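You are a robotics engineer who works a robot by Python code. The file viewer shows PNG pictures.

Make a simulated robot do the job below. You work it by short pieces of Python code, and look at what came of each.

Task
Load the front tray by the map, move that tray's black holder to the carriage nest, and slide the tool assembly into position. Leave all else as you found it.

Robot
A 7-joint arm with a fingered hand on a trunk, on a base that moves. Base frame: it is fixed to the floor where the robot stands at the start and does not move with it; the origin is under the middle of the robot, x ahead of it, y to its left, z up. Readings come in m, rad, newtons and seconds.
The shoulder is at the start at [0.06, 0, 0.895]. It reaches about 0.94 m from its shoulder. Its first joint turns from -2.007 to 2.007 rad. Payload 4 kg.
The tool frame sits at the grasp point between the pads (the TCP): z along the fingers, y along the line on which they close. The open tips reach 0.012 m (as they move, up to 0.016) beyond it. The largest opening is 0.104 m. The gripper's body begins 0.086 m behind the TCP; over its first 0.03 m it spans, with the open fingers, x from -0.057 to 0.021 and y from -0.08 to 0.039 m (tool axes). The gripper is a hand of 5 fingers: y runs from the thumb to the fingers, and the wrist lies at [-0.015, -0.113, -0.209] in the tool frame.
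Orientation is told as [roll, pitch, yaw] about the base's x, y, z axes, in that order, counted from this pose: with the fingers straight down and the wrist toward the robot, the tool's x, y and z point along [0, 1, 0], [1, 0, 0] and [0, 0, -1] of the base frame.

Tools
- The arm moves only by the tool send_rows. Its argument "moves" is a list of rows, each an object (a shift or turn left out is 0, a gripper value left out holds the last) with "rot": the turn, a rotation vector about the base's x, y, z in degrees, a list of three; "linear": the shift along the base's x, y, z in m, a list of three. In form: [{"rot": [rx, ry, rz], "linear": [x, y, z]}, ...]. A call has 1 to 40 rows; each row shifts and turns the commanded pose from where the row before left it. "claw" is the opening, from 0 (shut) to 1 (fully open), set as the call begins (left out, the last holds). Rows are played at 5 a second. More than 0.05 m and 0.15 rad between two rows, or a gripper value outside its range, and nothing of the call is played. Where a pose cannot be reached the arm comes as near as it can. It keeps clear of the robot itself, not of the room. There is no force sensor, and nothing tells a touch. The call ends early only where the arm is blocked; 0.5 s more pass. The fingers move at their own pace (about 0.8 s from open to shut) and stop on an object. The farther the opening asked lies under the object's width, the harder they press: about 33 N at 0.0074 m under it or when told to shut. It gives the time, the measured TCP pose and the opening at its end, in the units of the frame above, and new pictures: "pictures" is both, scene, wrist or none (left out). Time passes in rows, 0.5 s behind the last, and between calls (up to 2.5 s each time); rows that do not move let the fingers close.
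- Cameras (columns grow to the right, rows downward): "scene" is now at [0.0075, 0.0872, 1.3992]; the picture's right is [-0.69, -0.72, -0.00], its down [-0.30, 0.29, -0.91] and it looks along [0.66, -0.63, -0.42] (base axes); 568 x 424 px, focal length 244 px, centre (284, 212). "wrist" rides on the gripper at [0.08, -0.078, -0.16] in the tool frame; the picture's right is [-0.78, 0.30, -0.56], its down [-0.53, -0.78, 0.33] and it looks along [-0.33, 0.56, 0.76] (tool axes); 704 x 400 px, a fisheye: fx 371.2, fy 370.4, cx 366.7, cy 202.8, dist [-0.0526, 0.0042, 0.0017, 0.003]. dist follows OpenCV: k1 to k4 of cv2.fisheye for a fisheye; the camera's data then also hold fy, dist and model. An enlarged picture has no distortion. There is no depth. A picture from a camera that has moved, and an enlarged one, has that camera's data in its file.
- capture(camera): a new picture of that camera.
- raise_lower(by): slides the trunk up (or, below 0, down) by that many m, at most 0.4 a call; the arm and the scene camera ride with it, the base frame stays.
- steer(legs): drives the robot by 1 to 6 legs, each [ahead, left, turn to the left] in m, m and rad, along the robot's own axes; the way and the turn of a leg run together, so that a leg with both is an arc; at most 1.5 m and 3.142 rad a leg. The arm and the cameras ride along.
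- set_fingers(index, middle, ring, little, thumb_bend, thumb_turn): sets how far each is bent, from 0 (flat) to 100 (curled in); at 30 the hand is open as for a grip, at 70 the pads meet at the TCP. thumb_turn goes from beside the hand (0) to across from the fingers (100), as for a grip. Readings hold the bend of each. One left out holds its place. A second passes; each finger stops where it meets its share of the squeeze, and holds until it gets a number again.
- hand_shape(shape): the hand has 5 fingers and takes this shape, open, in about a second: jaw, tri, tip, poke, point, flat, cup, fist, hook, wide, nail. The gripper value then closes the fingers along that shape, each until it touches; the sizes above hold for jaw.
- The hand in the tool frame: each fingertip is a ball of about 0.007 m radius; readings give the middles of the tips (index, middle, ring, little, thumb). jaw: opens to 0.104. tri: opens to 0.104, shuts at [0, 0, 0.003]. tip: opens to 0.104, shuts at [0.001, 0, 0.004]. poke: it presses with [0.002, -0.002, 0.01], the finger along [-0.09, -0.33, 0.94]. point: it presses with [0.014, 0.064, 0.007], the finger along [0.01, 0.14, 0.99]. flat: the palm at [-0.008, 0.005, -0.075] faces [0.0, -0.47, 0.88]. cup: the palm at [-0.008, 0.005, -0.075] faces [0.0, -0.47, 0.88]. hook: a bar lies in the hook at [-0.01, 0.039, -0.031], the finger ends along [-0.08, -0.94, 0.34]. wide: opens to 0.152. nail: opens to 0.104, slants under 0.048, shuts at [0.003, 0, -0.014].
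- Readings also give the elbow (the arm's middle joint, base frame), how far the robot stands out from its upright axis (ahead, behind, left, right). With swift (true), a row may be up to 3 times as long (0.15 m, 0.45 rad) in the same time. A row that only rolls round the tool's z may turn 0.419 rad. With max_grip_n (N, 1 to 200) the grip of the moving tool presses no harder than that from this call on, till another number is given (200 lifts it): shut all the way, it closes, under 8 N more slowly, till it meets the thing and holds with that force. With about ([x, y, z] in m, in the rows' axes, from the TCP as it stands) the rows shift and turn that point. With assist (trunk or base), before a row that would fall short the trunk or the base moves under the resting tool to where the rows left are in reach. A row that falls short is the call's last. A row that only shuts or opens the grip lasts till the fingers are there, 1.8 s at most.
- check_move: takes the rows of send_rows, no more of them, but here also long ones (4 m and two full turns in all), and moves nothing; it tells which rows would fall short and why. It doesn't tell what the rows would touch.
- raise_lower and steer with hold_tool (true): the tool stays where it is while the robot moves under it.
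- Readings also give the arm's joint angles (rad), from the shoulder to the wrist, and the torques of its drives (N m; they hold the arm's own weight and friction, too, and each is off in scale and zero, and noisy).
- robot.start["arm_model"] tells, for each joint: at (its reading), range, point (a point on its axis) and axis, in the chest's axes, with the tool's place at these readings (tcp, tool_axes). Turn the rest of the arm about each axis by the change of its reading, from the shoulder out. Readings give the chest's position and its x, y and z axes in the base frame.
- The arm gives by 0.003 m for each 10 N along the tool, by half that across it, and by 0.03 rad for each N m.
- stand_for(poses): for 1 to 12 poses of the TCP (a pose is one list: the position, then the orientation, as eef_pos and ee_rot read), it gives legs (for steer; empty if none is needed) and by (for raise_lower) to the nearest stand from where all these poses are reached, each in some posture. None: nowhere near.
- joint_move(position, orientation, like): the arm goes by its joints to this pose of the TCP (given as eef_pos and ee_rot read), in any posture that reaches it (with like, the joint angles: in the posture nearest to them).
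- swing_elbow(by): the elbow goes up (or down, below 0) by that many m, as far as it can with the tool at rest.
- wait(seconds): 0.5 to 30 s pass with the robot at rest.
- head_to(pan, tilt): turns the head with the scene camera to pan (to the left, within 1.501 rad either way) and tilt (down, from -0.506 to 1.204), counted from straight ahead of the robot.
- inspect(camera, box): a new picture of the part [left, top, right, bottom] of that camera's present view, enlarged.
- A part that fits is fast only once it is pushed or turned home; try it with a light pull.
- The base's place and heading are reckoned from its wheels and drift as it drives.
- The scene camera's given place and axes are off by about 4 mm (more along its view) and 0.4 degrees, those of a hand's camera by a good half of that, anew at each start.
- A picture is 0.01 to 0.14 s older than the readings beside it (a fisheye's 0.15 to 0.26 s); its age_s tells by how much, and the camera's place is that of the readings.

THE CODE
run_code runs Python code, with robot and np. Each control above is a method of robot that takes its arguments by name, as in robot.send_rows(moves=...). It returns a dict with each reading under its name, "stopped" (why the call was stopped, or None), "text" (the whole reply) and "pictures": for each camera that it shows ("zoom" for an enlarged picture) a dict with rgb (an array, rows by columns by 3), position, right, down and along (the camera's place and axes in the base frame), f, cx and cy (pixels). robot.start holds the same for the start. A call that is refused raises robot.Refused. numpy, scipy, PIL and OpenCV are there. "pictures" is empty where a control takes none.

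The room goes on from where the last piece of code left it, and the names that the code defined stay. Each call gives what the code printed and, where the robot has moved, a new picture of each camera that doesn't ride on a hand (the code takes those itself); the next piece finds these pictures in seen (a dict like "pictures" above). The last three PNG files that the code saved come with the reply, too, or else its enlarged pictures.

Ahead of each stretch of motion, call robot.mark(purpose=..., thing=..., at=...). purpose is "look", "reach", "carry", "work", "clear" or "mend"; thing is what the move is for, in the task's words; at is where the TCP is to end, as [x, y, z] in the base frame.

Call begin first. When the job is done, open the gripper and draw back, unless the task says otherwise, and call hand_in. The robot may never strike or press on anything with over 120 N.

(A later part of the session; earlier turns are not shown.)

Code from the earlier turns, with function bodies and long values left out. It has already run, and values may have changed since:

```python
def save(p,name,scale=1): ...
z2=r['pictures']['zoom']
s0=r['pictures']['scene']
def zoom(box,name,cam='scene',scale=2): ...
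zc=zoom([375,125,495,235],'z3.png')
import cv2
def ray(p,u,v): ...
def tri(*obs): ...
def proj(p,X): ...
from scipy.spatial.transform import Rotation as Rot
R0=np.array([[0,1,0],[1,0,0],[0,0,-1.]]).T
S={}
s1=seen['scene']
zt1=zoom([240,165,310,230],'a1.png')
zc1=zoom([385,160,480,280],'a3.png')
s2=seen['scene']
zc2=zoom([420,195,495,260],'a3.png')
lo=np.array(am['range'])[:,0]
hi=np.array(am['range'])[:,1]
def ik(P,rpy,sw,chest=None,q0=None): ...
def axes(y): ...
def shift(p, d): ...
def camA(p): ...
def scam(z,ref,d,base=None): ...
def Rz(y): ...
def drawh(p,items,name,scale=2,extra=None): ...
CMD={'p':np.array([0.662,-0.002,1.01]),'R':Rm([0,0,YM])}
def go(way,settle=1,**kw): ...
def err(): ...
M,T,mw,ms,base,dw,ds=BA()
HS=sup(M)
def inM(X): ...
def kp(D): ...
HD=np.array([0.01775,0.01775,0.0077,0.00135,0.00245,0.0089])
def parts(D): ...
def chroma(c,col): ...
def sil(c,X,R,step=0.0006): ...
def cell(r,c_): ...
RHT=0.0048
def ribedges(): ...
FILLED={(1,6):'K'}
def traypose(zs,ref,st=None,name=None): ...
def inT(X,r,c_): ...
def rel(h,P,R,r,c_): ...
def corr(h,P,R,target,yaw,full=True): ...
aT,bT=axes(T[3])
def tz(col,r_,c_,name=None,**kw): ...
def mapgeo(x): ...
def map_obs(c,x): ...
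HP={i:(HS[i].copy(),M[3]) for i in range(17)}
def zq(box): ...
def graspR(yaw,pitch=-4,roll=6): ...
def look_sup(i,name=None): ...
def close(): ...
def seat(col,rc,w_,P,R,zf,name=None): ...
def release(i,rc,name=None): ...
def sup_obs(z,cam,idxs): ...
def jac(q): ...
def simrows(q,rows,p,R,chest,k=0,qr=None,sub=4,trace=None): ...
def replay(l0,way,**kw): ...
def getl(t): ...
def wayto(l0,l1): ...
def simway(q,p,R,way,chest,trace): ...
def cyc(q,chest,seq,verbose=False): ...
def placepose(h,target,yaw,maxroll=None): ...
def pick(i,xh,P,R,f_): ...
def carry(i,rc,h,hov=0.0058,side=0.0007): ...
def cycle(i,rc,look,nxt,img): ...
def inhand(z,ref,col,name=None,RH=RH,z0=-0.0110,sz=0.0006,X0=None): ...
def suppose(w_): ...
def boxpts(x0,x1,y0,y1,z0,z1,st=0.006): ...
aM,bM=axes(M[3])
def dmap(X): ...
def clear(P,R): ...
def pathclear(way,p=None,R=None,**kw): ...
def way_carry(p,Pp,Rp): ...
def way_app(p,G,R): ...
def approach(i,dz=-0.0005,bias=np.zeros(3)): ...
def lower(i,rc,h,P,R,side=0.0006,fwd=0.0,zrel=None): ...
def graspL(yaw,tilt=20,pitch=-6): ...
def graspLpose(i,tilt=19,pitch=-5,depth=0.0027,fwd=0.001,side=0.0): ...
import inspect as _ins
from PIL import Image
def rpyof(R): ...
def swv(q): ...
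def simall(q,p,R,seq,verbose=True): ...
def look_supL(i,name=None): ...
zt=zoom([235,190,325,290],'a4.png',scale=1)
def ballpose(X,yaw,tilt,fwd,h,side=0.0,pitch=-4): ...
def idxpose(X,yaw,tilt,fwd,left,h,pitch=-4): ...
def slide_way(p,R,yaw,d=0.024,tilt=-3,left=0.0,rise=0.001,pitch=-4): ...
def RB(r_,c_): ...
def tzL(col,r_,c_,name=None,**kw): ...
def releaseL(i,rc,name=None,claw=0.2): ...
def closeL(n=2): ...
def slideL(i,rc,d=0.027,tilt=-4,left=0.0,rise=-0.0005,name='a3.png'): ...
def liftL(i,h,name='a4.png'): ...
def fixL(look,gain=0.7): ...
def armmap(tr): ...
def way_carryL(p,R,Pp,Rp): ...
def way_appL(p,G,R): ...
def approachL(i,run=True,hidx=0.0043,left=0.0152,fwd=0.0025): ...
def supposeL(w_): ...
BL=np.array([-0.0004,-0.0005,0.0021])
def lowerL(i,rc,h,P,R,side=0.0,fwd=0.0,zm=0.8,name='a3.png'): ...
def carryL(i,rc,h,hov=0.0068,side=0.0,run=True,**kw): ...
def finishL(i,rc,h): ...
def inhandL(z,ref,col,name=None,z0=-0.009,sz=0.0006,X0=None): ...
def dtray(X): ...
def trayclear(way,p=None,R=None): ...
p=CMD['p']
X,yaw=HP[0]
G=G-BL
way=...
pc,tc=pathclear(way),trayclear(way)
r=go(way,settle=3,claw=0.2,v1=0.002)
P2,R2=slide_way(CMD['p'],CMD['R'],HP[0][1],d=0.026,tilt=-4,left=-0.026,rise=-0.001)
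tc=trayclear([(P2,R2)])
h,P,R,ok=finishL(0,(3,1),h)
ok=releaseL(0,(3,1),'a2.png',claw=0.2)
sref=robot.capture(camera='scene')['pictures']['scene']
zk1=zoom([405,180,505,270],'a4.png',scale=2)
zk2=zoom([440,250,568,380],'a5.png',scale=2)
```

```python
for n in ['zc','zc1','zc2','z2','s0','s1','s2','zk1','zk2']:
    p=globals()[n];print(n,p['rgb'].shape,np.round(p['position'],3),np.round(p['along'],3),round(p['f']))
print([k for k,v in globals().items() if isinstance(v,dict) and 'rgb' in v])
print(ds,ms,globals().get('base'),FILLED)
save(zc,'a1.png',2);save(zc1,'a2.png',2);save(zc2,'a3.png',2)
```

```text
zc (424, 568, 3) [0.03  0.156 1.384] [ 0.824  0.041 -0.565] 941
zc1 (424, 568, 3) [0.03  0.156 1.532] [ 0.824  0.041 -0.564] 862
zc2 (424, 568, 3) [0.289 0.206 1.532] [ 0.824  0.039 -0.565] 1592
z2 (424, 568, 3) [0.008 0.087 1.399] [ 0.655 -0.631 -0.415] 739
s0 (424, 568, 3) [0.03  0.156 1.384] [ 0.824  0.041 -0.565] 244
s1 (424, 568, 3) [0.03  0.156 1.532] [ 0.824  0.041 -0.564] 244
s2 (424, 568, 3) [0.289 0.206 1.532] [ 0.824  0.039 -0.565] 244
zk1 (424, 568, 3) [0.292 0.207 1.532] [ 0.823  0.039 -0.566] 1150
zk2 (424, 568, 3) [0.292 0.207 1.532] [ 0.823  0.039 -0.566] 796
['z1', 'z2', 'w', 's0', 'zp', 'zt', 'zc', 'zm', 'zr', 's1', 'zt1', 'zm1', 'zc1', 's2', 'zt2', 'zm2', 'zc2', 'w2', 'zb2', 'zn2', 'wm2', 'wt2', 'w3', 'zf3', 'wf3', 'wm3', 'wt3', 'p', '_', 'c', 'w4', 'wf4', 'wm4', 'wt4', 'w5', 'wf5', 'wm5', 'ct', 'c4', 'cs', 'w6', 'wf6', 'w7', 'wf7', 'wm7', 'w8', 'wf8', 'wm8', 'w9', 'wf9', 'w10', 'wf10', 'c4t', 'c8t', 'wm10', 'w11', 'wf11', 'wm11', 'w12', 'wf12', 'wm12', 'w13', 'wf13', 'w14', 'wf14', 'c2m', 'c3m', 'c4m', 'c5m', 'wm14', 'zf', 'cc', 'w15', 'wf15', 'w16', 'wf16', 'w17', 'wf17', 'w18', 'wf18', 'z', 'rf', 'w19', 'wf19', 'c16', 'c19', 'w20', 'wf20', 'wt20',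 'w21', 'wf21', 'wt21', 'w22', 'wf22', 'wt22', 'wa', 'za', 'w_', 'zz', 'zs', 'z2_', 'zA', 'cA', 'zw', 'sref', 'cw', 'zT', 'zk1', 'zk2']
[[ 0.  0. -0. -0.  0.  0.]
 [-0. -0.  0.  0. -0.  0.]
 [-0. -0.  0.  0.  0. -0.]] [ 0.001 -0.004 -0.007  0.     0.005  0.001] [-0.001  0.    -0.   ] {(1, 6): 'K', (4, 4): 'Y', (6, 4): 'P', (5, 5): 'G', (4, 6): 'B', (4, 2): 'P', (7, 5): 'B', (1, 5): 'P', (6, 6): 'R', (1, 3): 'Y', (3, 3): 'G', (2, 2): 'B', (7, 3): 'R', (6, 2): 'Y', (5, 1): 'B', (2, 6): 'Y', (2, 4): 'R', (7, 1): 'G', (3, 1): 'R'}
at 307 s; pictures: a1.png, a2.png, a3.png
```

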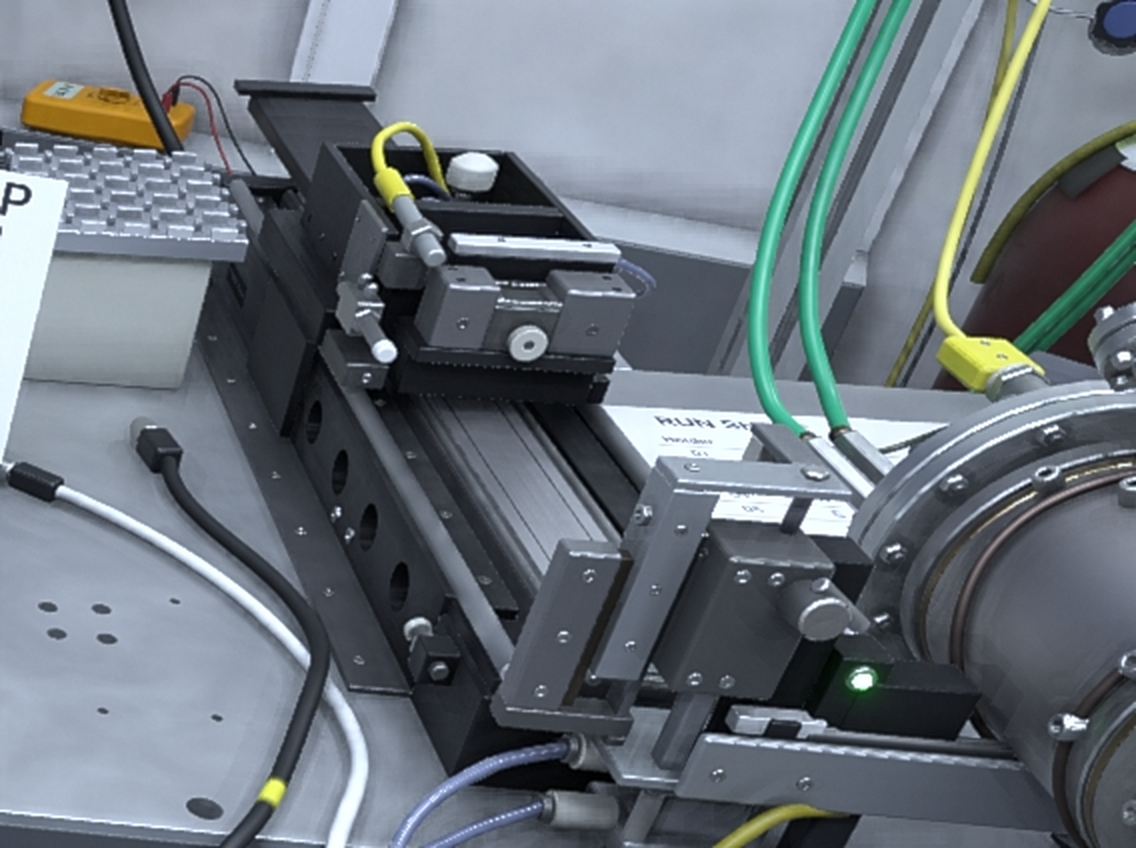

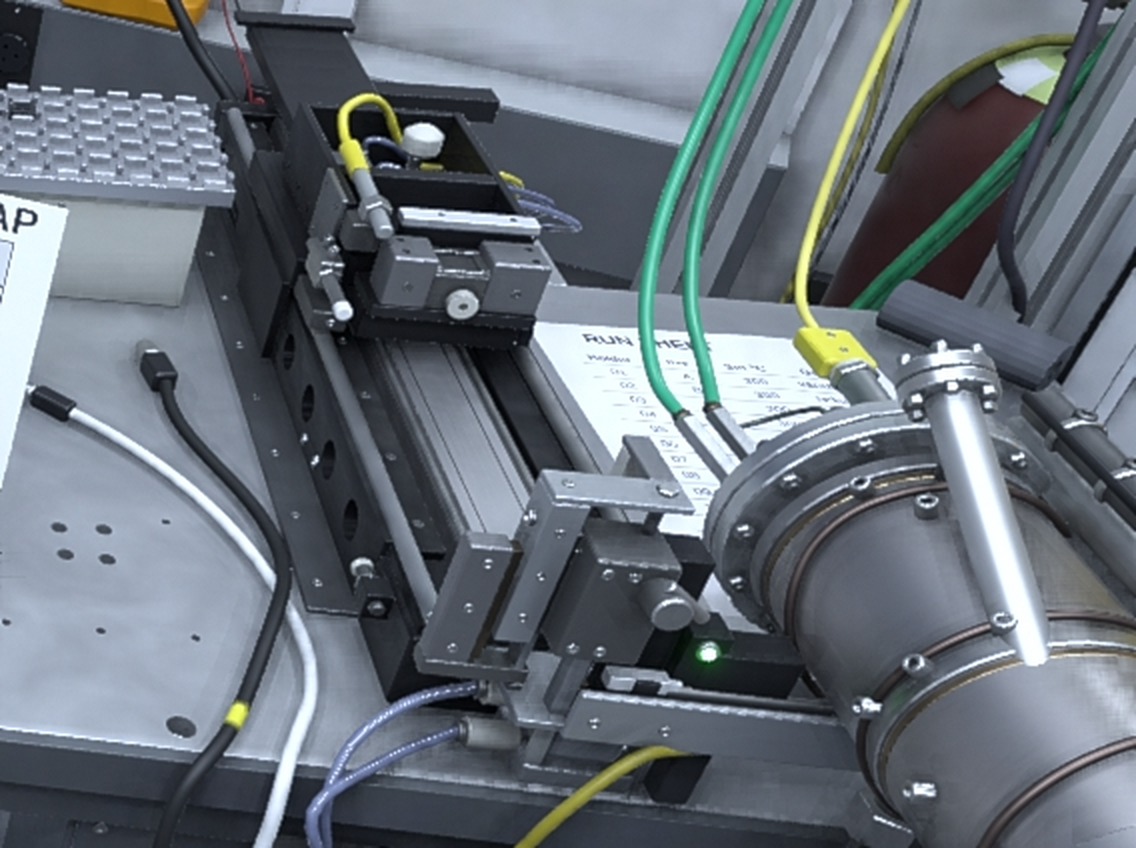

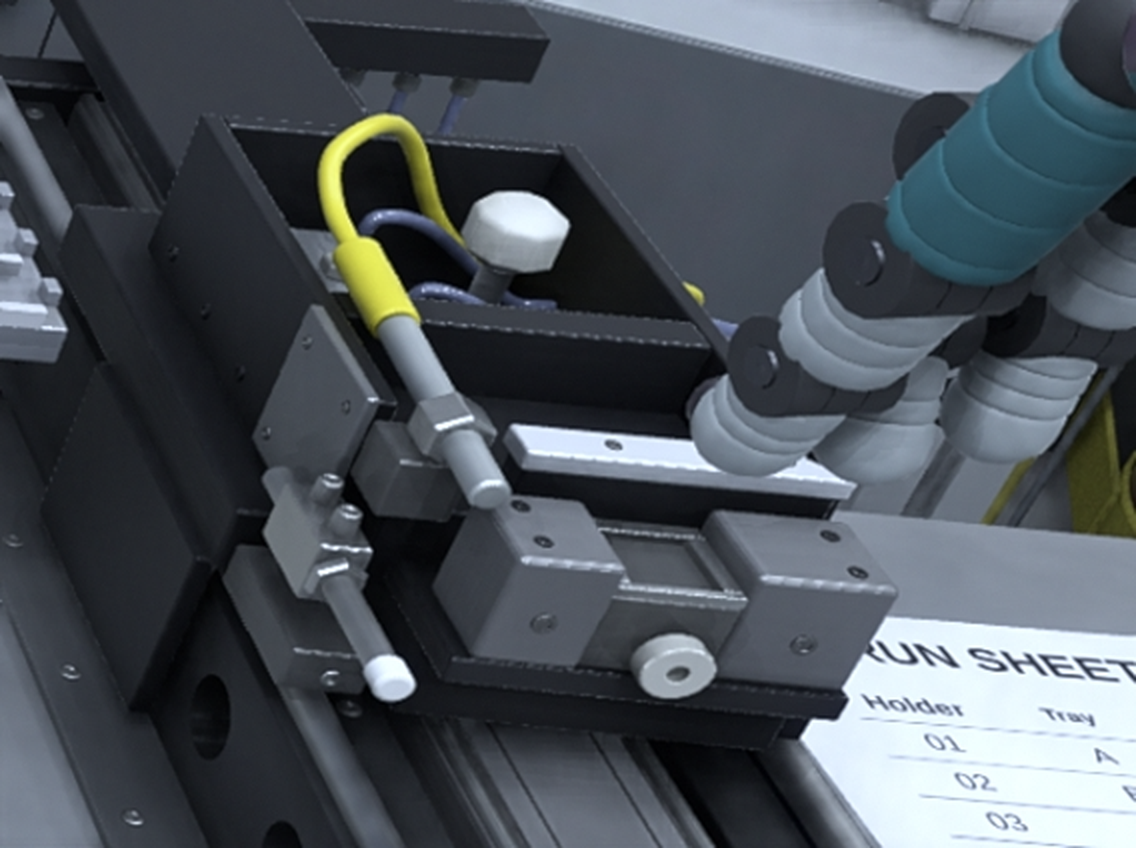

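```python
print(base*1000,(np.array(sref['position'])-s2['position'])*1000,np.degrees(Rot.from_matrix(camA(sref)@camA(s2).T).as_rotvec()))
C0=scam(zc,s0,ms+ds[0],base);C1=scam(zc1,s1,ms+ds[1],base);C2=scam(zc2,s2,ms+ds[2])
# the head has not moved since s2, so use its calibrated pose for the new zooms
def snow(z,ref):
    c=shift(s2,ms+ds[2]);B=camA(c)@camA(ref).T@camA(z);q=dict(z);q['position']=c['position'];q['right'],q['down'],q['along']=B.T;return q
K1=snow(zk1,sref);K2=snow(zk2,sref)
PT={'knob':((528,344),(461,305),(679,673),(676,631),None),'screwL':((463,323),(410,287),(543,622),(578,594),None),'screwR':((594,330),(516,294),(804,643),(767,610),None),
'stoptip':((387,351),(342,311),(394,684),(469,638),None),'white':((473,160),(424,131),(517,210),(560,296),None),'barscrew':((502,240),(442,213),(614,444),(629,465),None),
'sensor':((434,258),(384,232),(490,493),(540,500),None),'endstop':((417,626),(361,566),None,None,(394,334)),'plate1':((692,467),(571,483),None,None,(757,340)),'bolt':((816,472),(668,490),None,None,(892,353)),
'led':((861,678),(708,651),None,None,(928,552)),'platetip':((768,426),(634,437),None,None,(815,255)),'post':((590,543),(490,535),None,None,(625,382)),'probecyl':((823,617),(672,612),None,None,(912,525)),
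'hoseL':((806,436),(681,413),None,None,(795,160)),'hoseR':((841,433),(711,407),None,None,(825,147)),'yellowplug':((990,347),(835,342),None,None,(985,72)),
'yellowloop':((402,127),(367,98),(385,122),(463,231),None),'boxBL':((325,143),(307,106),(204,116),(334,227),None),'boxBR':((512,152),(460,113),(577,146),(603,249),None),'tail':((236,84),(238,12),None,(161,27),None),'rodback':((238,178),(233,112),None,(175,200),None)}
W={}
for k,v in PT.items():
    X,e=tri(*[(c,u[0]/2-0.25,u[1]/2-0.25) for c,u in zip((C0,C1,C2,K1,K2),v) if u]);W[k]=X;print(k,X.round(4),e)
```

```text
[-1.071  0.314 -0.35 ] [3.1 0.8 0.5] [-0.028  0.103 -0.001]
knob [ 0.892 -0.352  1.008] [0.0008, 0.001, 0.0006, 0.001]
screwL [ 0.906 -0.326  1.012] [0.0002, 0.0003, 0.0008, 0.0008]
screwR [ 0.899 -0.385  1.012] [0.0006, 0.0008, 0.0009, 0.001]
stoptip [ 0.891 -0.285  1.003] [0.0007, 0.0008, 0.0005, 0.0006]
white [ 1.035 -0.372  1.049] [0.0001, 0.0002, 0.001, 0.0009]
barscrew [ 0.94  -0.349  1.042] [0.0005, 0.0007, 0.0006, 0.0009]
sensor [ 0.921 -0.31   1.039] [0.0006, 0.0006, 0.0006, 0.0011]
endstop [ 0.731 -0.255  0.946] [0.0003, 0.0003, 0.0006]
plate1 [ 0.638 -0.277  1.074] [0.0007, 0.0005, 0.0003]
bolt [ 0.633 -0.316  1.076] [0.0005, 0.0003, 0.0006]
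led [ 0.605 -0.343  1.009] [0.0006, 0.0007, 0.0003]
platetip [ 0.676 -0.323  1.073] [0.0007, 0.0008, 0.0007]
post [ 0.647 -0.257  1.037] [0.0002, 0.0005, 0.0006]
probecyl [ 0.594 -0.311  1.04 ] [0.0008, 0.0004, 0.001]
hoseL [ 0.766 -0.407  1.024] [0.0004, 0.0005, 0.0003]
hoseR [ 0.778 -0.43   1.02 ] [0.0005, 0.0007, 0.0004]
yellowplug [ 0.788 -0.483  1.056] [0.0004, 0.0004, 0.0007]
yellowloop [ 1.063 -0.345  1.059] [0.002, 0.0007, 0.0011, 0.0018]
boxBL [ 1.108 -0.326  1.032] [0.0016, 0.0023, 0.0013, 0.0006]
boxBR [ 1.087 -0.42   1.037] [0.001, 0.0006, 0.0007, 0.0014]
tail [ 1.372 -0.37   0.987] [0.0012, 0.0009, 0.0007]
rodback [ 1.232 -0.331  0.967] [0.0011, 0.0013, 0.0007]
at 307 s; pictures: none, as the robot has not moved
```

```python
zn=zoom([447,221,479,245],'a1.png',scale=2);KN=snow(zn,sref)
def crop(p,cx,cy,hw,name,sc=8):
    im=p['rgb'][int(cy-hw*0.75):int(cy+hw*0.75),int(cx-hw):int(cx+hw)]
    Image.fromarray(cv2.resize(im,None,fx=sc,fy=sc,interpolation=cv2.INTER_CUBIC)).save(name);print(name,'origin',int(cx-hw),int(cy-hw*0.75),'scale',sc)
crop(zc,262,152,60,'a2.png');print(zn['f'])
```

```text
a2.png origin 202 107 scale 8
3905.0
at 307 s; pictures: a1.png, a2.png
```

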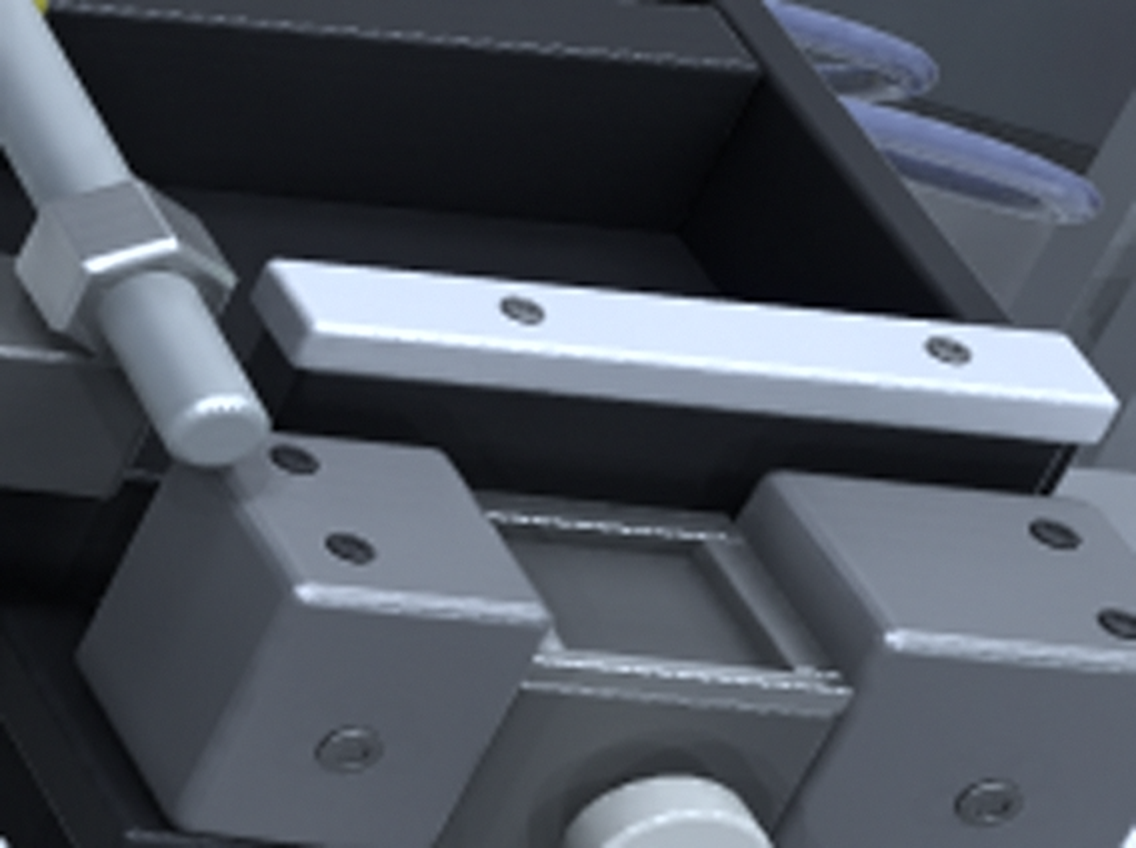

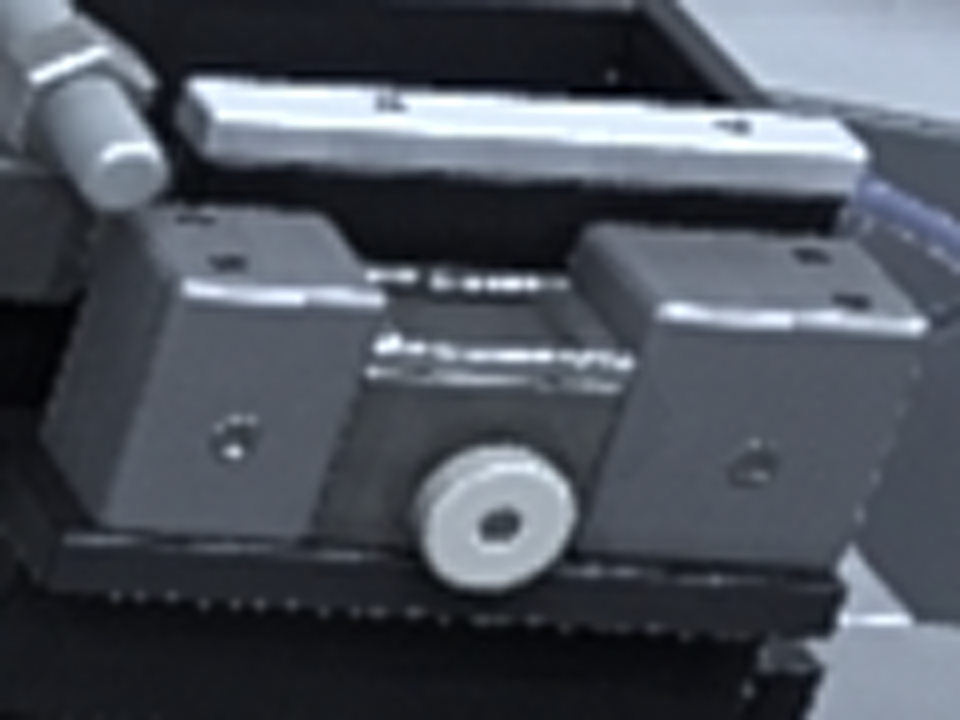

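```python
YC=-0.120;aC,bC=axes(YC);OC=(W['screwL']+W['screwR'])/2;RC=Rz(YC)
def inC(X): return ((X-OC)@RC*1000).round(1)
def onA(c,u,v,a=0):
    o,d=ray(c,u/2-0.25,v/2-0.25);t=((OC+a*aC-o)@aC)/(d@aC);return o+t*d
def onZ(c,u,v,z):
    o,d=ray(c,u/2-0.25,v/2-0.25);return o+d*(OC[2]+z-o[2])/d[2]
print(OC)
for k,u in {'screwL':(350,749),'screwR':(989,801),'Ltop_l':(297,592),'Ltop_r':(550,615),'Rtop_l':(888,637),'floor_l':(523,688),'floor_r':(846,714),'rim_l':(533,657),'rim_r':(840,683),'Lbottom':(175,825)}.items(): print(k,inC(onA(KN,*u)))
zt_=(onA(KN,297,592)-OC)[2];zr_=(onA(KN,533,657)-OC)[2];zf_=(onA(KN,523,688)-OC)[2]
for k,u in {'Lback_r':(443,450),'Rback_l':(772,474),'Rback_r':(1090,502)}.items(): print(k,inC(onZ(KN,*u,zt_)))
for k,u in {'in_backR':(706,538),'in_backL?':(490,517),'in_frontR':(798,668),'in_frontL':(562,650),'outbackR':(730,515),'outbackL?':(478,492)}.items(): print(k,inC(onZ(KN,*u,zr_)))
for k,u in {'floor_backR':(692,563),'floor_R':(780,668)}.items(): print(k,inC(onZ(KN,*u,zf_)))
zb=(W['barscrew']-OC)[2]
for k,u in {'bar_fl':(312,328),'bar_fr':(1118,400),'bar_bl':(273,261),'bar_br':(1065,332)}.items(): print(k,inC(onZ(KN,*u,zb)))
for k,X in W.items(): print(k,inC(X))
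```

```text
[ 0.902 -0.355  1.012]
screwL [ 0.  27.8 -1.9]
screwR [ -0.  -30.9  -0.3]
Ltop_l [-0.  39.8 17.2]
Ltop_r [ 0.  16.5 17.4]
Rtop_l [ -0.  -13.9  18.9]
floor_l [-0.  15.4  8. ]
floor_r [ -0.  -14.1   8.8]
rim_l [ 0. 16. 12.]
rim_r [  0.  -12.   12.6]
Lbottom [ -0.   39.9 -14. ]
Lback_r [26.6 15.9 17.2]
Rback_l [ 28.  -15.7  17.2]
Rback_r [ 28.5 -45.6  17.2]
in_backR [22.9 -9.4 12. ]
in_backL? [22.9 10.9 12. ]
in_frontR [ 2.6 -9.5 12. ]
in_frontL [ 1.6 12.7 12. ]
outbackR [ 27.3 -13.5  12. ]
outbackL? [27.  10.5 12. ]
floor_backR [ 23.8 -10.1   8. ]
floor_R [  7.6 -11.5   8. ]
bar_fl [27.9 32.5 29.9]
bar_fr [ 28.8 -43.1  29.9]
bar_bl [39.2 32.  29.9]
bar_br [ 39.9 -43.1  29.9]
knob [-11.1   2.2  -3.8]
screwL [-0.5 29.7 -0.3]
screwR [  0.5 -29.7   0.3]
stoptip [-20.2  68.3  -8.9]
white [133.5  -1.1  37.1]
barscrew [36.2 10.6 29.9]
sensor [13.4 47.2 27.1]
endstop [-182.3   79.4  -66. ]
plate1 [-271.9   46.7   62.3]
bolt [-271.7    7.1   63.7]
led [-297.2  -23.4   -3.3]
platetip [-228.9    4.9   60.8]
post [-265.7   67.    25. ]
probecyl [-311.4    7.1   28.5]
hoseL [-129.   -67.7   11.8]
hoseR [-114.8  -88.6    7.9]
yellowplug [ -98.1 -139.9   43.9]
yellowloop [157.8  29.4  46.7]
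boxBL [200.1  53.6  20.1]
boxBR [191.2 -42.2  25.3]
tail [468.1  41.4 -24.6]
rodback [324.2  64.2 -44.7]
at 307 s; pictures: none, as the robot has not moved
```

```python
print({k:v for k,v in S.items() if k not in('fingertips',)})
def green(p):
    a=p['rgb'].astype(float);return (a[...,1]-a[...,0]>45)&(a[...,1]-a[...,2]>8)
def yellow(p):
    a=p['rgb'].astype(float);return (a[...,1]-a[...,2]>55)&(a[...,0]-a[...,2]>45)
zh=robot.inspect(camera='scene',box=[468,120,568,300])['pictures']['zoom'];KH=snow(zh,sref);save(zh,'a1.png',2)
S0=scam(s0,s0,ms+ds[0],base);S1=scam(s1,s1,ms+ds[1],base)
g=np.stack(np.meshgrid(np.arange(0.72,1.3,0.004),np.arange(-0.8,-0.35,0.004),np.arange(1.02,1.5,0.02),indexing='ij'),-1).reshape(-1,3)
def carve(fn,cams):
    ok=np.ones(len(g),bool);n=np.zeros(len(g))
    for c in cams:
        m=cv2.dilate(fn(c).astype('uint8'),np.ones((3,3),'uint8'))>0;uv=np.round(proj(c,g)).astype(int);H,W_=m.shape
        ins=(uv[:,0]>=0)&(uv[:,0]<W_)&(uv[:,1]>=0)&(uv[:,1]<H);hit=np.zeros(len(g),bool);hit[ins]=m[uv[ins,1],uv[ins,0]];ok&=hit|~ins;n+=hit
    return g[ok&(n>=3)]
for nm,fn in (('green',green),('yellow',yellow)):
    X=carve(fn,[C0,C1,KH,S0,S1]);globals()['X'+nm]=X
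    for z in np.unique(X[:,2]):
        Y=X[X[:,2]==z];print(nm,round(z,2),len(Y),Y.min(0)[:2],Y.max(0)[:2],inC(Y.mean(0)))
```

```text
{'stopped': None, 'time_s': 306.8, 'eef_pos': [0.892, 0.3072, 0.9984], 'ee_rot': [0.219, -0.043, 1.45], 'finger_gap': 0.0219, 'shape': 'nail', 'bend': [72.0, 93.0, 95.0, 96.0, 50.0, 100.0], 'joint angles': [0.141, 1.115, 1.052, 0.785, -0.213, 1.325, -0.949], 'joint torques': [0.22, -27.43, 4.36, -6.07, 0.98, -0.2, -0.04], 'elbow': [0.6312, 0.0012, 1.2004], 'trunk travel left (down, up)': [-0.623, 0.367], 'robot x, y, heading': [0.2588, 0.0492, 0.001], 'stands out': [0.731, 0.276, 0.319, 0.276], 'chest position': [0.2615, 0.0501, 1.0442], 'chest axes': [[1.0, -0.0015, -0.0022], [0.0015, 1.0, -0.0009], [0.0022, 0.0009, 1.0]], 'head pan, tilt': [0.049, 0.6], "joints allow a turn about the tool's z of": [2.793, -0.349], 'out of reach, approached as far as the arm can': 'row 1', 'taken': ''}
green 1.02 38 [ 0.848 -0.784] [ 1.088 -0.46 ] [  87.3 -218.3    8. ]
green 1.04 60 [ 0.816 -0.504] [ 0.944 -0.412] [ -20.3 -104.3   28. ]
green 1.06 103 [ 0.788 -0.5  ] [ 0.944 -0.388] [-31.2 -88.5  48. ]
green 1.08 99 [ 0.804 -0.508] [ 0.956 -0.384] [-14.1 -91.9  68. ]
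green 1.1 120 [ 0.748 -0.572] [ 0.964 -0.352] [-30.5 -80.4  88. ]
green 1.12 129 [ 0.776 -0.524] [ 0.964 -0.36 ] [-17.7 -87.9 108. ]
green 1.14 102 [ 0.78  -0.512] [ 0.964 -0.368] [-10.8 -88.2 128. ]
green 1.16 102 [ 0.76  -0.512] [ 0.964 -0.352] [-13.3 -86.9 148. ]
green 1.18 104 [ 0.76 -0.52] [ 0.972 -0.352] [  3.6 -97.1 168. ]
green 1.2 99 [ 0.76  -0.508] [ 0.96 -0.36] [  13.8 -101.9  188. ]
green 1.22 104 [ 0.74  -0.524] [ 0.972 -0.352] [  5.9 -99.  208. ]
green 1.24 104 [ 0.74  -0.528] [ 0.972 -0.352] [  17.4 -107.7  228. ]
green 1.26 99 [ 0.736 -0.528] [ 0.968 -0.352] [  21.3 -112.5  248. ]
green 1.28 79 [ 0.872 -0.536] [ 0.976 -0.432] [  30.9 -121.9  268. ]
green 1.3 88 [ 0.864 -0.536] [ 0.972 -0.428] [  33.9 -128.2  288. ]
green 1.32 47 [ 0.876 -0.512] [ 0.944 -0.444] [  20.5 -118.6  308. ]
yellow 1.02 34 [ 0.824 -0.536] [ 1.084 -0.352] [  16.3 -124.6    8. ]
yellow 1.04 60 [ 0.788 -0.516] [ 0.856 -0.48 ] [ -73.4 -152.1   28. ]
yellow 1.06 61 [ 0.76  -0.484] [ 0.812 -0.452] [-108.6 -127.9   48. ]
yellow 1.08 8 [ 0.744 -0.44 ] [ 0.756 -0.428] [-144.   -96.6   68. ]
at 307 s; pictures: a1.png
```

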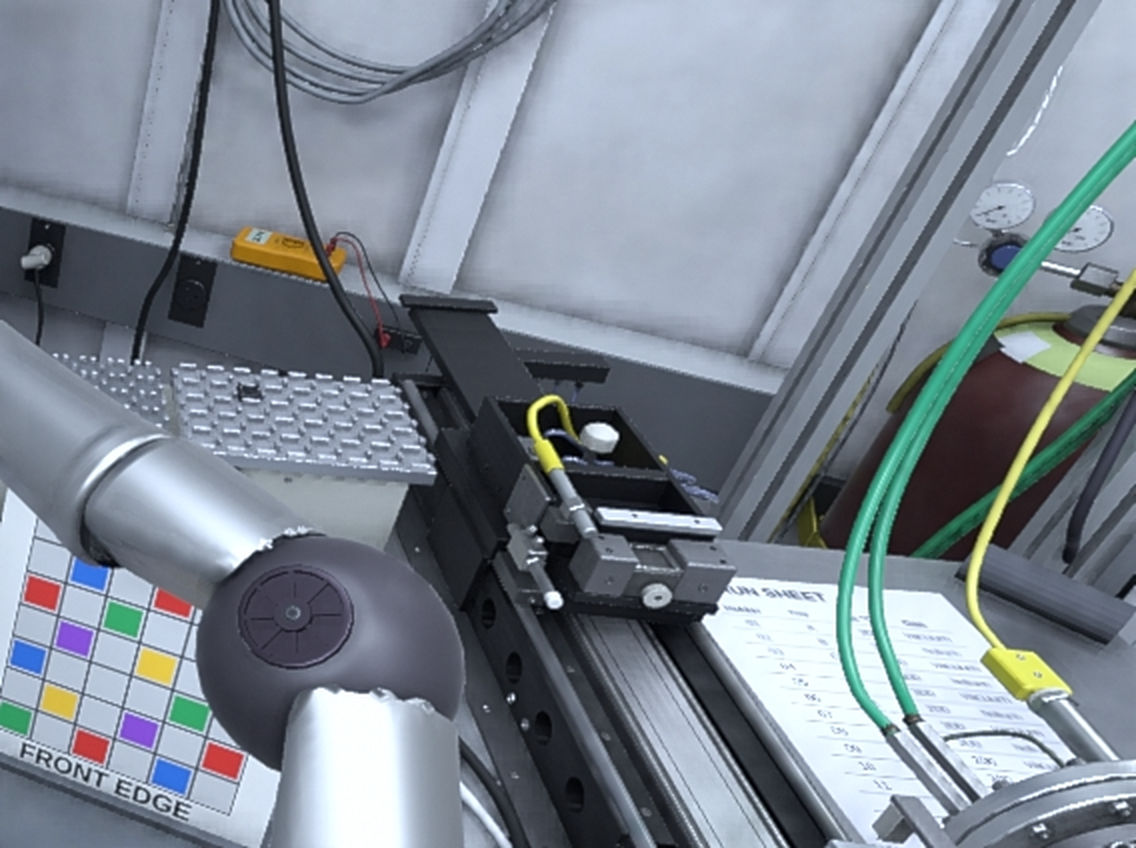

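```python
def curve(pts,n=200):
    pts=np.array(pts,float);s=np.r_[0,np.cumsum(np.linalg.norm(np.diff(pts,axis=0),axis=1))]
    from scipy.interpolate import CubicSpline
    return CubicSpline(s,pts)(np.linspace(0,s[-1],n))
def match(cA,pA,cB,pB,sa=2,sb=2):
    out=[];B=[ray(cB,u/sb-0.25,v/sb-0.25) for u,v in curve(pB)]
    for u,v in curve(pA,10):
        o,d=ray(cA,u/sa-0.25,v/sa-0.25);e=[abs((o2-o)@np.cross(d,d2))/np.linalg.norm(np.cross(d,d2)) for o2,d2 in B];k=int(np.argmin(e));o2,d2=B[k]
        t=np.linalg.lstsq(np.c_[d,-d2],o2-o,rcond=None)[0];out.append((o+t[0]*d,e[k]))
    return out
hL_KH=[(890,728),(855,685),(845,620),(862,530),(915,410),(990,300),(1070,205),(1130,135)]
hL_C0=[(806,436),(772,400),(759,330),(770,245),(805,135),(862,0)]
hL_C1=[(681,413),(655,385),(645,320),(660,225),(700,110),(756,0)]
for cB,pB in ((C0,hL_C0),(C1,hL_C1)):
    for X,e in match(cB,pB,KH,hL_KH): print(X.round(3),inC(X),round(e,4))
    print()
save(s0,'a1.png',2);save(z2,'a2.png',2)
```

```text
[ 0.906 -0.514  0.954] [  22.8 -156.7  -58.1] 0.0003
[ 0.799 -0.409  1.025] [-96.6 -66.2  13.5] 0.0
[ 0.703 -0.327  1.091] [-200.9    4.    79.3] 0.0
[ 0.831 -0.409  1.06 ] [-64.6 -61.8  48. ] 0.0001
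[ 0.845 -0.414  1.078] [-49.8 -64.6  66. ] 0.0
[ 0.859 -0.42   1.096] [-35.3 -69.2  83.9] 0.0001
[ 0.872 -0.427  1.114] [-21.4 -75.  101.8] 0.0004
[ 0.88  -0.432  1.133] [-13.2 -78.8 121. ] 0.0006
[ 0.891 -0.439  1.151] [ -1.8 -84.7 138.9] 0.0001
[ 0.895 -0.442  1.17 ] [  2.7 -87.2 158.2] 0.0

[ 0.78  -0.417  1.015] [-114.6  -75.5    2.9] 0.0001
[ 0.784 -0.396  1.036] [-113.3  -54.1   23.7] 0.0002
[ 0.813 -0.403  1.047] [-82.8 -57.8  35.2] 0.0003
[ 0.833 -0.408  1.066] [-62.3 -60.7  53.8] 0.0005
[ 0.847 -0.412  1.087] [-47.9 -63.2  75.2] 0.0002
[ 0.86  -0.418  1.109] [-35.  -66.9  97. ] 0.0007
[ 0.874 -0.426  1.129] [-19.8 -73.6 117.3] 0.0005
[ 0.884 -0.433  1.151] [ -9.  -79.3 139. ] 0.0003
[ 0.895 -0.442  1.171] [  2.9 -87.  159.5] 0.0008
[ 0.902 -0.45   1.192] [ 11.3 -94.  180.4] 0.0
at 307 s; pictures: a1.png, a2.png
```

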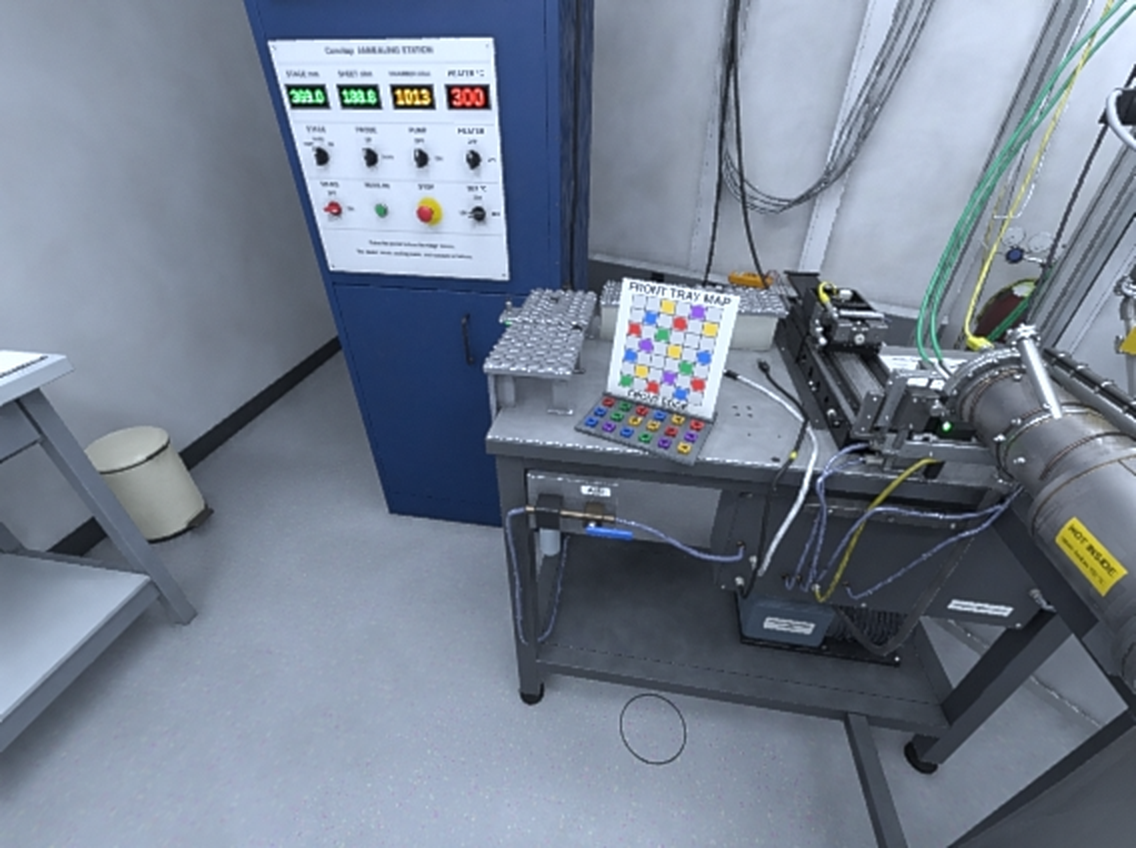

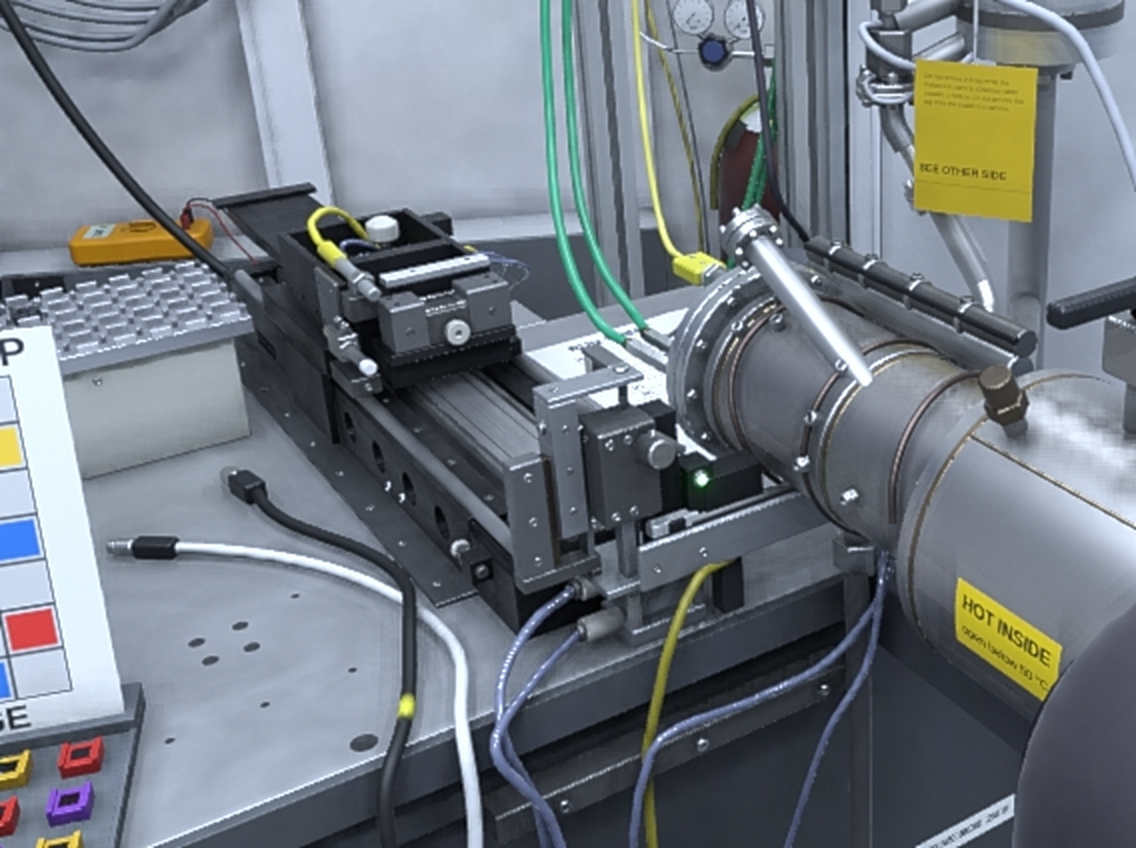

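```python
def graspA(yaw,lean=15,pitch=-3): return Rz(yaw-np.pi/2)@Rot.from_euler('xy',[lean,pitch],degrees=True).as_matrix()@R0
NEST=OC+0.0128*aC+0.002*bC+[0,0,0.0094]   # pocket floor centre
print(NEST)
def scan(nm,G,R,q0):
    print(nm,G,'wrist',G+R@np.array([-0.015,-0.113,-0.209]))
    for sw in (1.0,0.7,0.4,0.2,0.0,-0.2,-0.4,-0.7):
        o=ik(G,rpyof(R),sw,q0=q0)
        if o is None: print(' far');return
        q,E=o;q0=q;print('  sw',sw,q.round(2),E,'lim',np.minimum(q-lo,hi-q).min().round(2))
qf=np.array([0.29,0.89,1.21,1.41,-1.46,0.99,1.33])
scan('black fb',cell(1,6)+[0,0,-0.0065],graspR(T[3]),qf)
scan('cell35 A',cell(3,5)+[0,0,-0.0065],graspA(T[3],6),qf+[0,0,0,0,0,0.5,1.5])
scan('nest A',NEST+[0,0,0.003],graspA(YC,20),qf+[-0.5,0,0,0,0,0.5,1.2])
scan('mat A',HS[15] +[0,0,-0.01],graspA(-0.438,6),qf+[0,0,0,0,0,0.5,1.5])
```

```text
[ 0.915 -0.355  1.021]
black fb [0.933 0.176 0.996] wrist [0.802 0.155 1.194]
  sw 1.0 [ 0.55  0.97  1.35  1.49 -1.57  0.99  1.21] [ 0.567 -0.1    1.242] lim 1.02
  sw 0.7 [ 0.46  0.78  1.07  1.49 -1.32  0.79  1.18] [ 0.542 -0.058  1.293] lim 1.09
  sw 0.4 [ 0.26  0.62  0.7   1.49 -1.01  0.6   1.05] [ 0.519 -0.001  1.329] lim 0.94
  sw 0.2 [ 0.05  0.55  0.37  1.49 -0.72  0.5   0.88] [0.505 0.042 1.342] lim 0.87
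  sw 0.0 [-0.21  0.53  0.    1.49 -0.33  0.43  0.62] [0.494 0.088 1.347] lim 0.84
  sw -0.2 [-0.47  0.55 -0.37  1.49  0.11  0.42  0.29] [0.485 0.135 1.342] lim 0.87
  sw -0.4 [-0.68  0.62 -0.69  1.49  0.54  0.46 -0.01] [0.479 0.18  1.329] lim 0.94
  sw -0.7 [-0.89  0.78 -1.07  1.49  1.01  0.6  -0.3 ] [0.477 0.241 1.293] lim 1.07
cell35 A [0.881 0.208 0.996] wrist [0.859 0.335 1.197]
  sw 1.0 [-0.05  1.1   1.15  0.92 -1.46  2.07  2.46] [0.633 0.068 1.202] lim -0.06
  sw 0.7 [-0.14  0.99  0.84  0.92 -1.2   1.94  2.43] [0.612 0.091 1.236] lim 0.06
  sw 0.4 [-0.26  0.91  0.5   0.92 -0.96  1.83  2.36] [0.588 0.123 1.259] lim 0.18
  sw 0.2 [-0.37  0.88  0.26  0.92 -0.79  1.76  2.31] [0.572 0.148 1.268] lim 0.25
  sw 0.0 [-0.48  0.87  0.    0.92 -0.62  1.7   2.24] [0.557 0.175 1.271] lim 0.31
  sw -0.2 [-0.6   0.88 -0.25  0.92 -0.45  1.66  2.16] [0.543 0.203 1.268] lim 0.35
  sw -0.4 [-0.71  0.91 -0.5   0.92 -0.28  1.62  2.08] [0.532 0.23  1.259] lim 0.38
  sw -0.7 [-0.83  0.99 -0.84  0.92 -0.01  1.61  1.95] [0.518 0.268 1.236] lim 0.4
nest A [ 0.915 -0.355  1.024] wrist [ 0.845 -0.223  1.209]
  sw 1.0 [ 0.96  1.06  1.19  1.01 -1.69  1.32  1.84] [ 0.496 -0.2    1.215] lim 0.68
  sw 0.7 [ 0.88  0.94  0.88  1.01 -1.42  1.18  1.84] [ 0.502 -0.166  1.251] lim 0.83
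  sw 0.4 [ 0.73  0.85  0.53  1.01 -1.14  1.04  1.79] [ 0.516 -0.125  1.276] lim 0.97
  sw 0.2 [ 0.61  0.81  0.27  1.01 -0.93  0.96  1.73] [ 0.528 -0.095  1.286] lim 0.97
  sw 0.0 [ 0.48  0.8   0.    1.01 -0.71  0.89  1.65] [ 0.543 -0.065  1.289] lim 0.97
  sw -0.2 [ 0.35  0.81 -0.27  1.   -0.46  0.83  1.55] [ 0.559 -0.036  1.286] lim 0.97
  sw -0.4 [ 0.23  0.85 -0.52  1.   -0.2   0.8   1.42] [ 0.576 -0.008  1.277] lim 0.97
  sw -0.7 [ 0.09  0.94 -0.88  1.    0.2   0.8   1.22] [0.603 0.027 1.251] lim 0.97
mat A [0.688 0.056 0.907] wrist [0.707 0.183 1.107]
  sw 1.0 [ 0.59  1.02  1.35  1.88 -1.17  1.92  3.18] [ 0.57  -0.115  1.227] lim -0.18
  sw 0.7 [ 0.49  0.8   1.1   1.88 -1.02  1.71  3.07] [ 0.542 -0.066  1.289] lim -0.06
  sw 0.4 [ 0.26  0.6   0.75  1.88 -0.85  1.51  2.92] [ 0.513 -0.     1.333] lim 0.08
  sw 0.2 [ 0.    0.51  0.42  1.88 -0.72  1.4   2.81] [0.493 0.05  1.35 ] lim 0.19
  sw 0.0 [-0.33  0.48  0.    1.88 -0.57  1.3   2.68] [0.474 0.103 1.355] lim 0.33
  sw -0.2 [-0.66  0.51 -0.41  1.88 -0.41  1.23  2.53] [0.456 0.156 1.35 ] lim 0.48
  sw -0.4 [-0.92  0.6  -0.75  1.88 -0.23  1.18  2.36] [0.441 0.208 1.333] lim 0.64
  sw -0.7 [-1.15  0.79 -1.1   1.88  0.05  1.16  2.1 ] [0.424 0.278 1.29 ] lim 0.78
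at 307 s; pictures: none, as the robot has not moved
```

```python
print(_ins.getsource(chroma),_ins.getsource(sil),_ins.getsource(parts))
zb=zoom([284,220,312,244],'a1.png',scale=1);KB=snow(zb,sref)
XK=cell(1,6)+[0,0,HD[2]-RHT];XY=cell(2,6)+[0,0,HD[2]-RHT]-0.0019*aT+0.0014*bT
drawh(KB,[(XK,Rz(T[3])),(XY,Rz(T[3]))],'a1.png',2,extra=RB(1,6))
save(zb,'a2.png',2)
```

```text
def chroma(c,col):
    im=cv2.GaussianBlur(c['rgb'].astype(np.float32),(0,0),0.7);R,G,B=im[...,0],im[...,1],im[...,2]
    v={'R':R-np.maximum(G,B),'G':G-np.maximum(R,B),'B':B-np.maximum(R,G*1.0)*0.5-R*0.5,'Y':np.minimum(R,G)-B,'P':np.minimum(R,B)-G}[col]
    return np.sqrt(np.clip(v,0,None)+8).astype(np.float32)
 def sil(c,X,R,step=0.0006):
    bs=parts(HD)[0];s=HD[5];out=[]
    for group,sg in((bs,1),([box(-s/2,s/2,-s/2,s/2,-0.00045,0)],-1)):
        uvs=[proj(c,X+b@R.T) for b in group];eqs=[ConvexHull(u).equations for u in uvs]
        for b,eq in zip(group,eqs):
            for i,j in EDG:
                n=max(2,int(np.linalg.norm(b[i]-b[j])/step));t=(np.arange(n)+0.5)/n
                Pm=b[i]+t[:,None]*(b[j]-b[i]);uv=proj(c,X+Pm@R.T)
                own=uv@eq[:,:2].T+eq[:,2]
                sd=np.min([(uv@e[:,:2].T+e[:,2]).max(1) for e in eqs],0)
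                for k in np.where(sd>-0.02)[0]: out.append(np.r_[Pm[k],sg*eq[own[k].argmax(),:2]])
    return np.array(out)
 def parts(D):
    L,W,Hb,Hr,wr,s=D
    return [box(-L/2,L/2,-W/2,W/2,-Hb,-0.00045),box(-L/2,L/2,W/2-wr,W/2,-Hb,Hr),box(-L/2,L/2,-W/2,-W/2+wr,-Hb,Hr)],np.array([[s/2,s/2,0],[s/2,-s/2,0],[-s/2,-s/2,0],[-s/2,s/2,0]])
at 307 s; pictures: a1.png, a2.png
```

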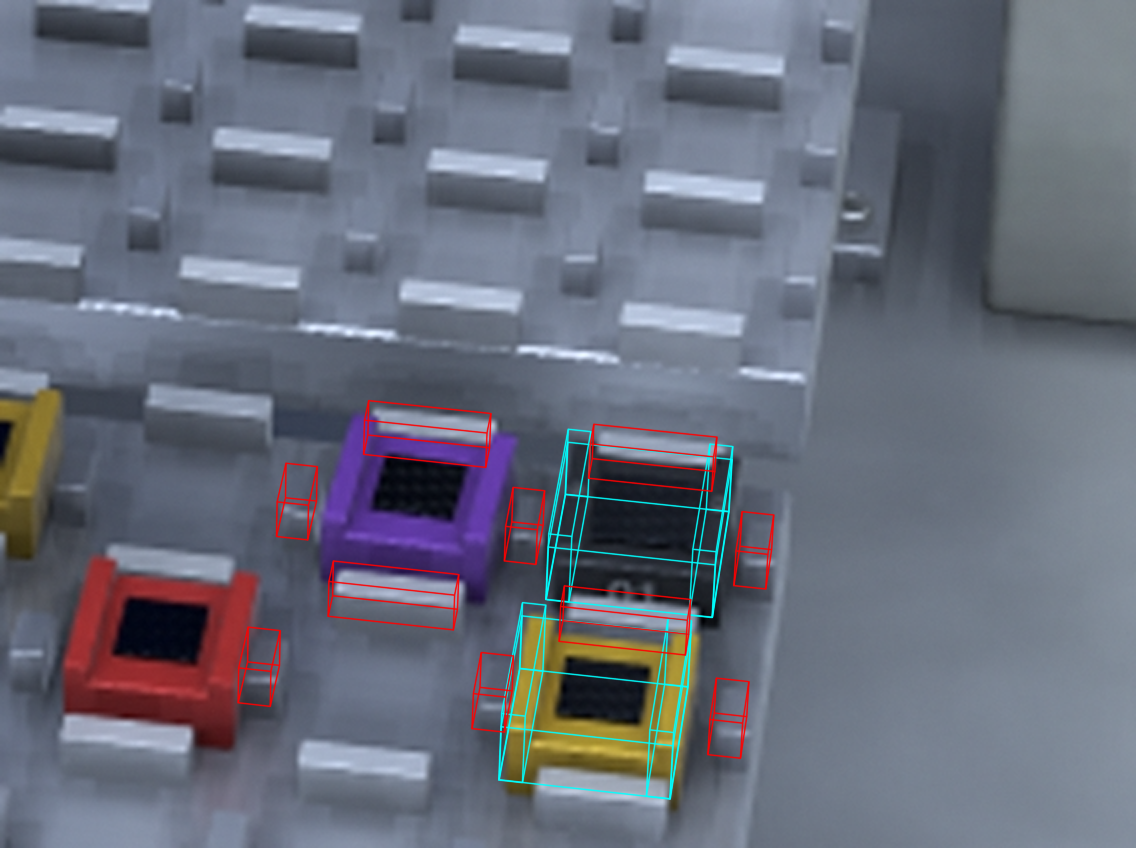

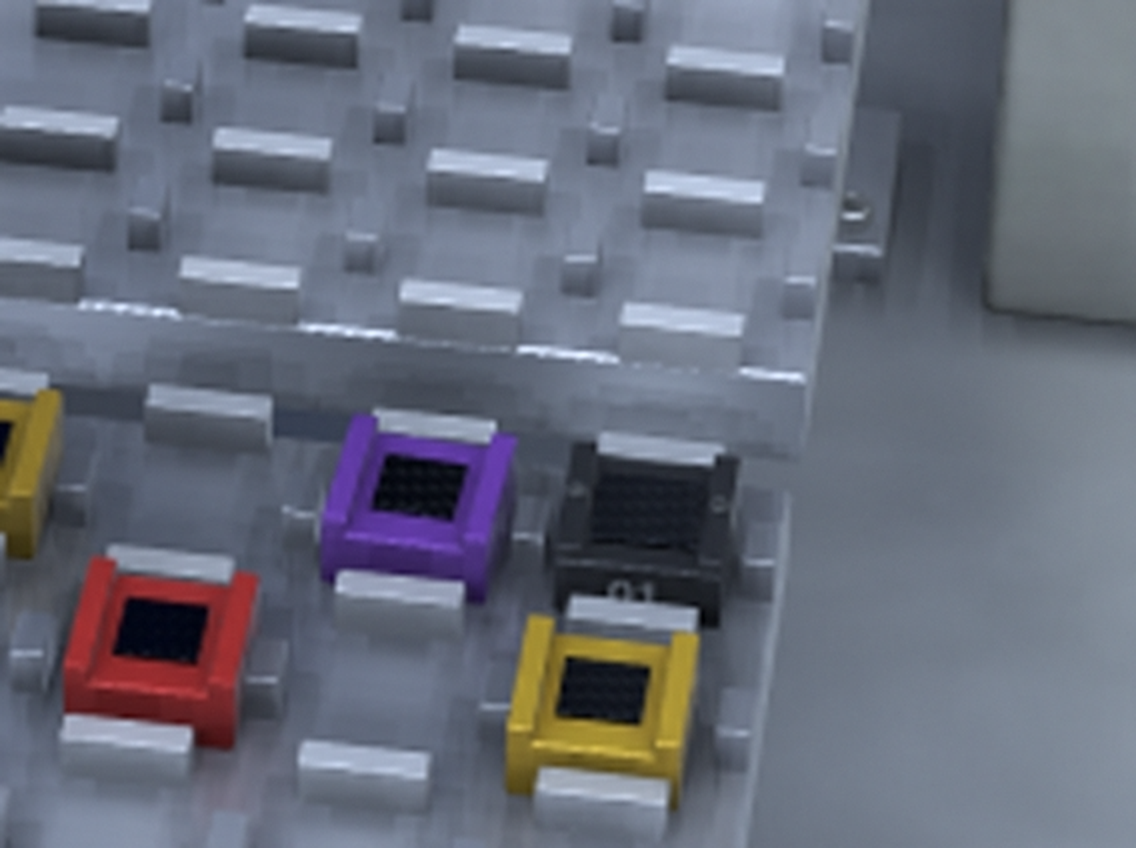

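```python
CT0=scam(zt,s0,ms+ds[0],base);CT1=scam(zt1,s1,ms+ds[1],base)
o,d=ray(KB,(806-6)/2,(378-10)/2)
for nm,c,p in (('a1.png',CT0,zt),('a2.png',CT1,zt1)):
    im=cv2.resize(p['rgb'],None,fx=2,fy=2,interpolation=cv2.INTER_CUBIC)
    for k,z in enumerate((0.9882,0.9982,1.0082,1.0182)):
        X=o+d*(z-o[2])/d[2];u=proj(c,X)*2+0.5;cv2.circle(im,(int(u[0]),int(u[1])),2,(255,0,0) if k!=1 else (0,255,0),-1);print(z,inT(X,1,6).round(1),u)
    u=(proj(c,o+d*(0.9982-o[2])/d[2])*2).astype(int);im=im[max(0,u[1]-90):u[1]+90,max(0,u[0]-140):u[0]+100]
    Image.fromarray(cv2.resize(im,None,fx=4,fy=4,interpolation=cv2.INTER_CUBIC)).save(nm)
```

```text
0.9882 [ 47.3 -13.7 -14.8] [ 681.057 -231.712]
0.9982 [ 34.7 -14.3  -4.8] [ 679.417 -240.892]
1.0082 [ 22.1 -14.9   5.2] [ 677.724 -250.371]
1.0182 [  9.5 -15.6  15.2] [ 675.974 -260.165]
0.9882 [ 47.3 -13.7 -14.8] [802.11  378.865]
0.9982 [ 34.7 -14.3  -4.8] [799.652 371.844]
1.0082 [ 22.1 -14.9   5.2] [797.12  364.613]
1.0182 [  9.5 -15.6  15.2] [794.512 357.161]
at 307 s; pictures: a2.png
```

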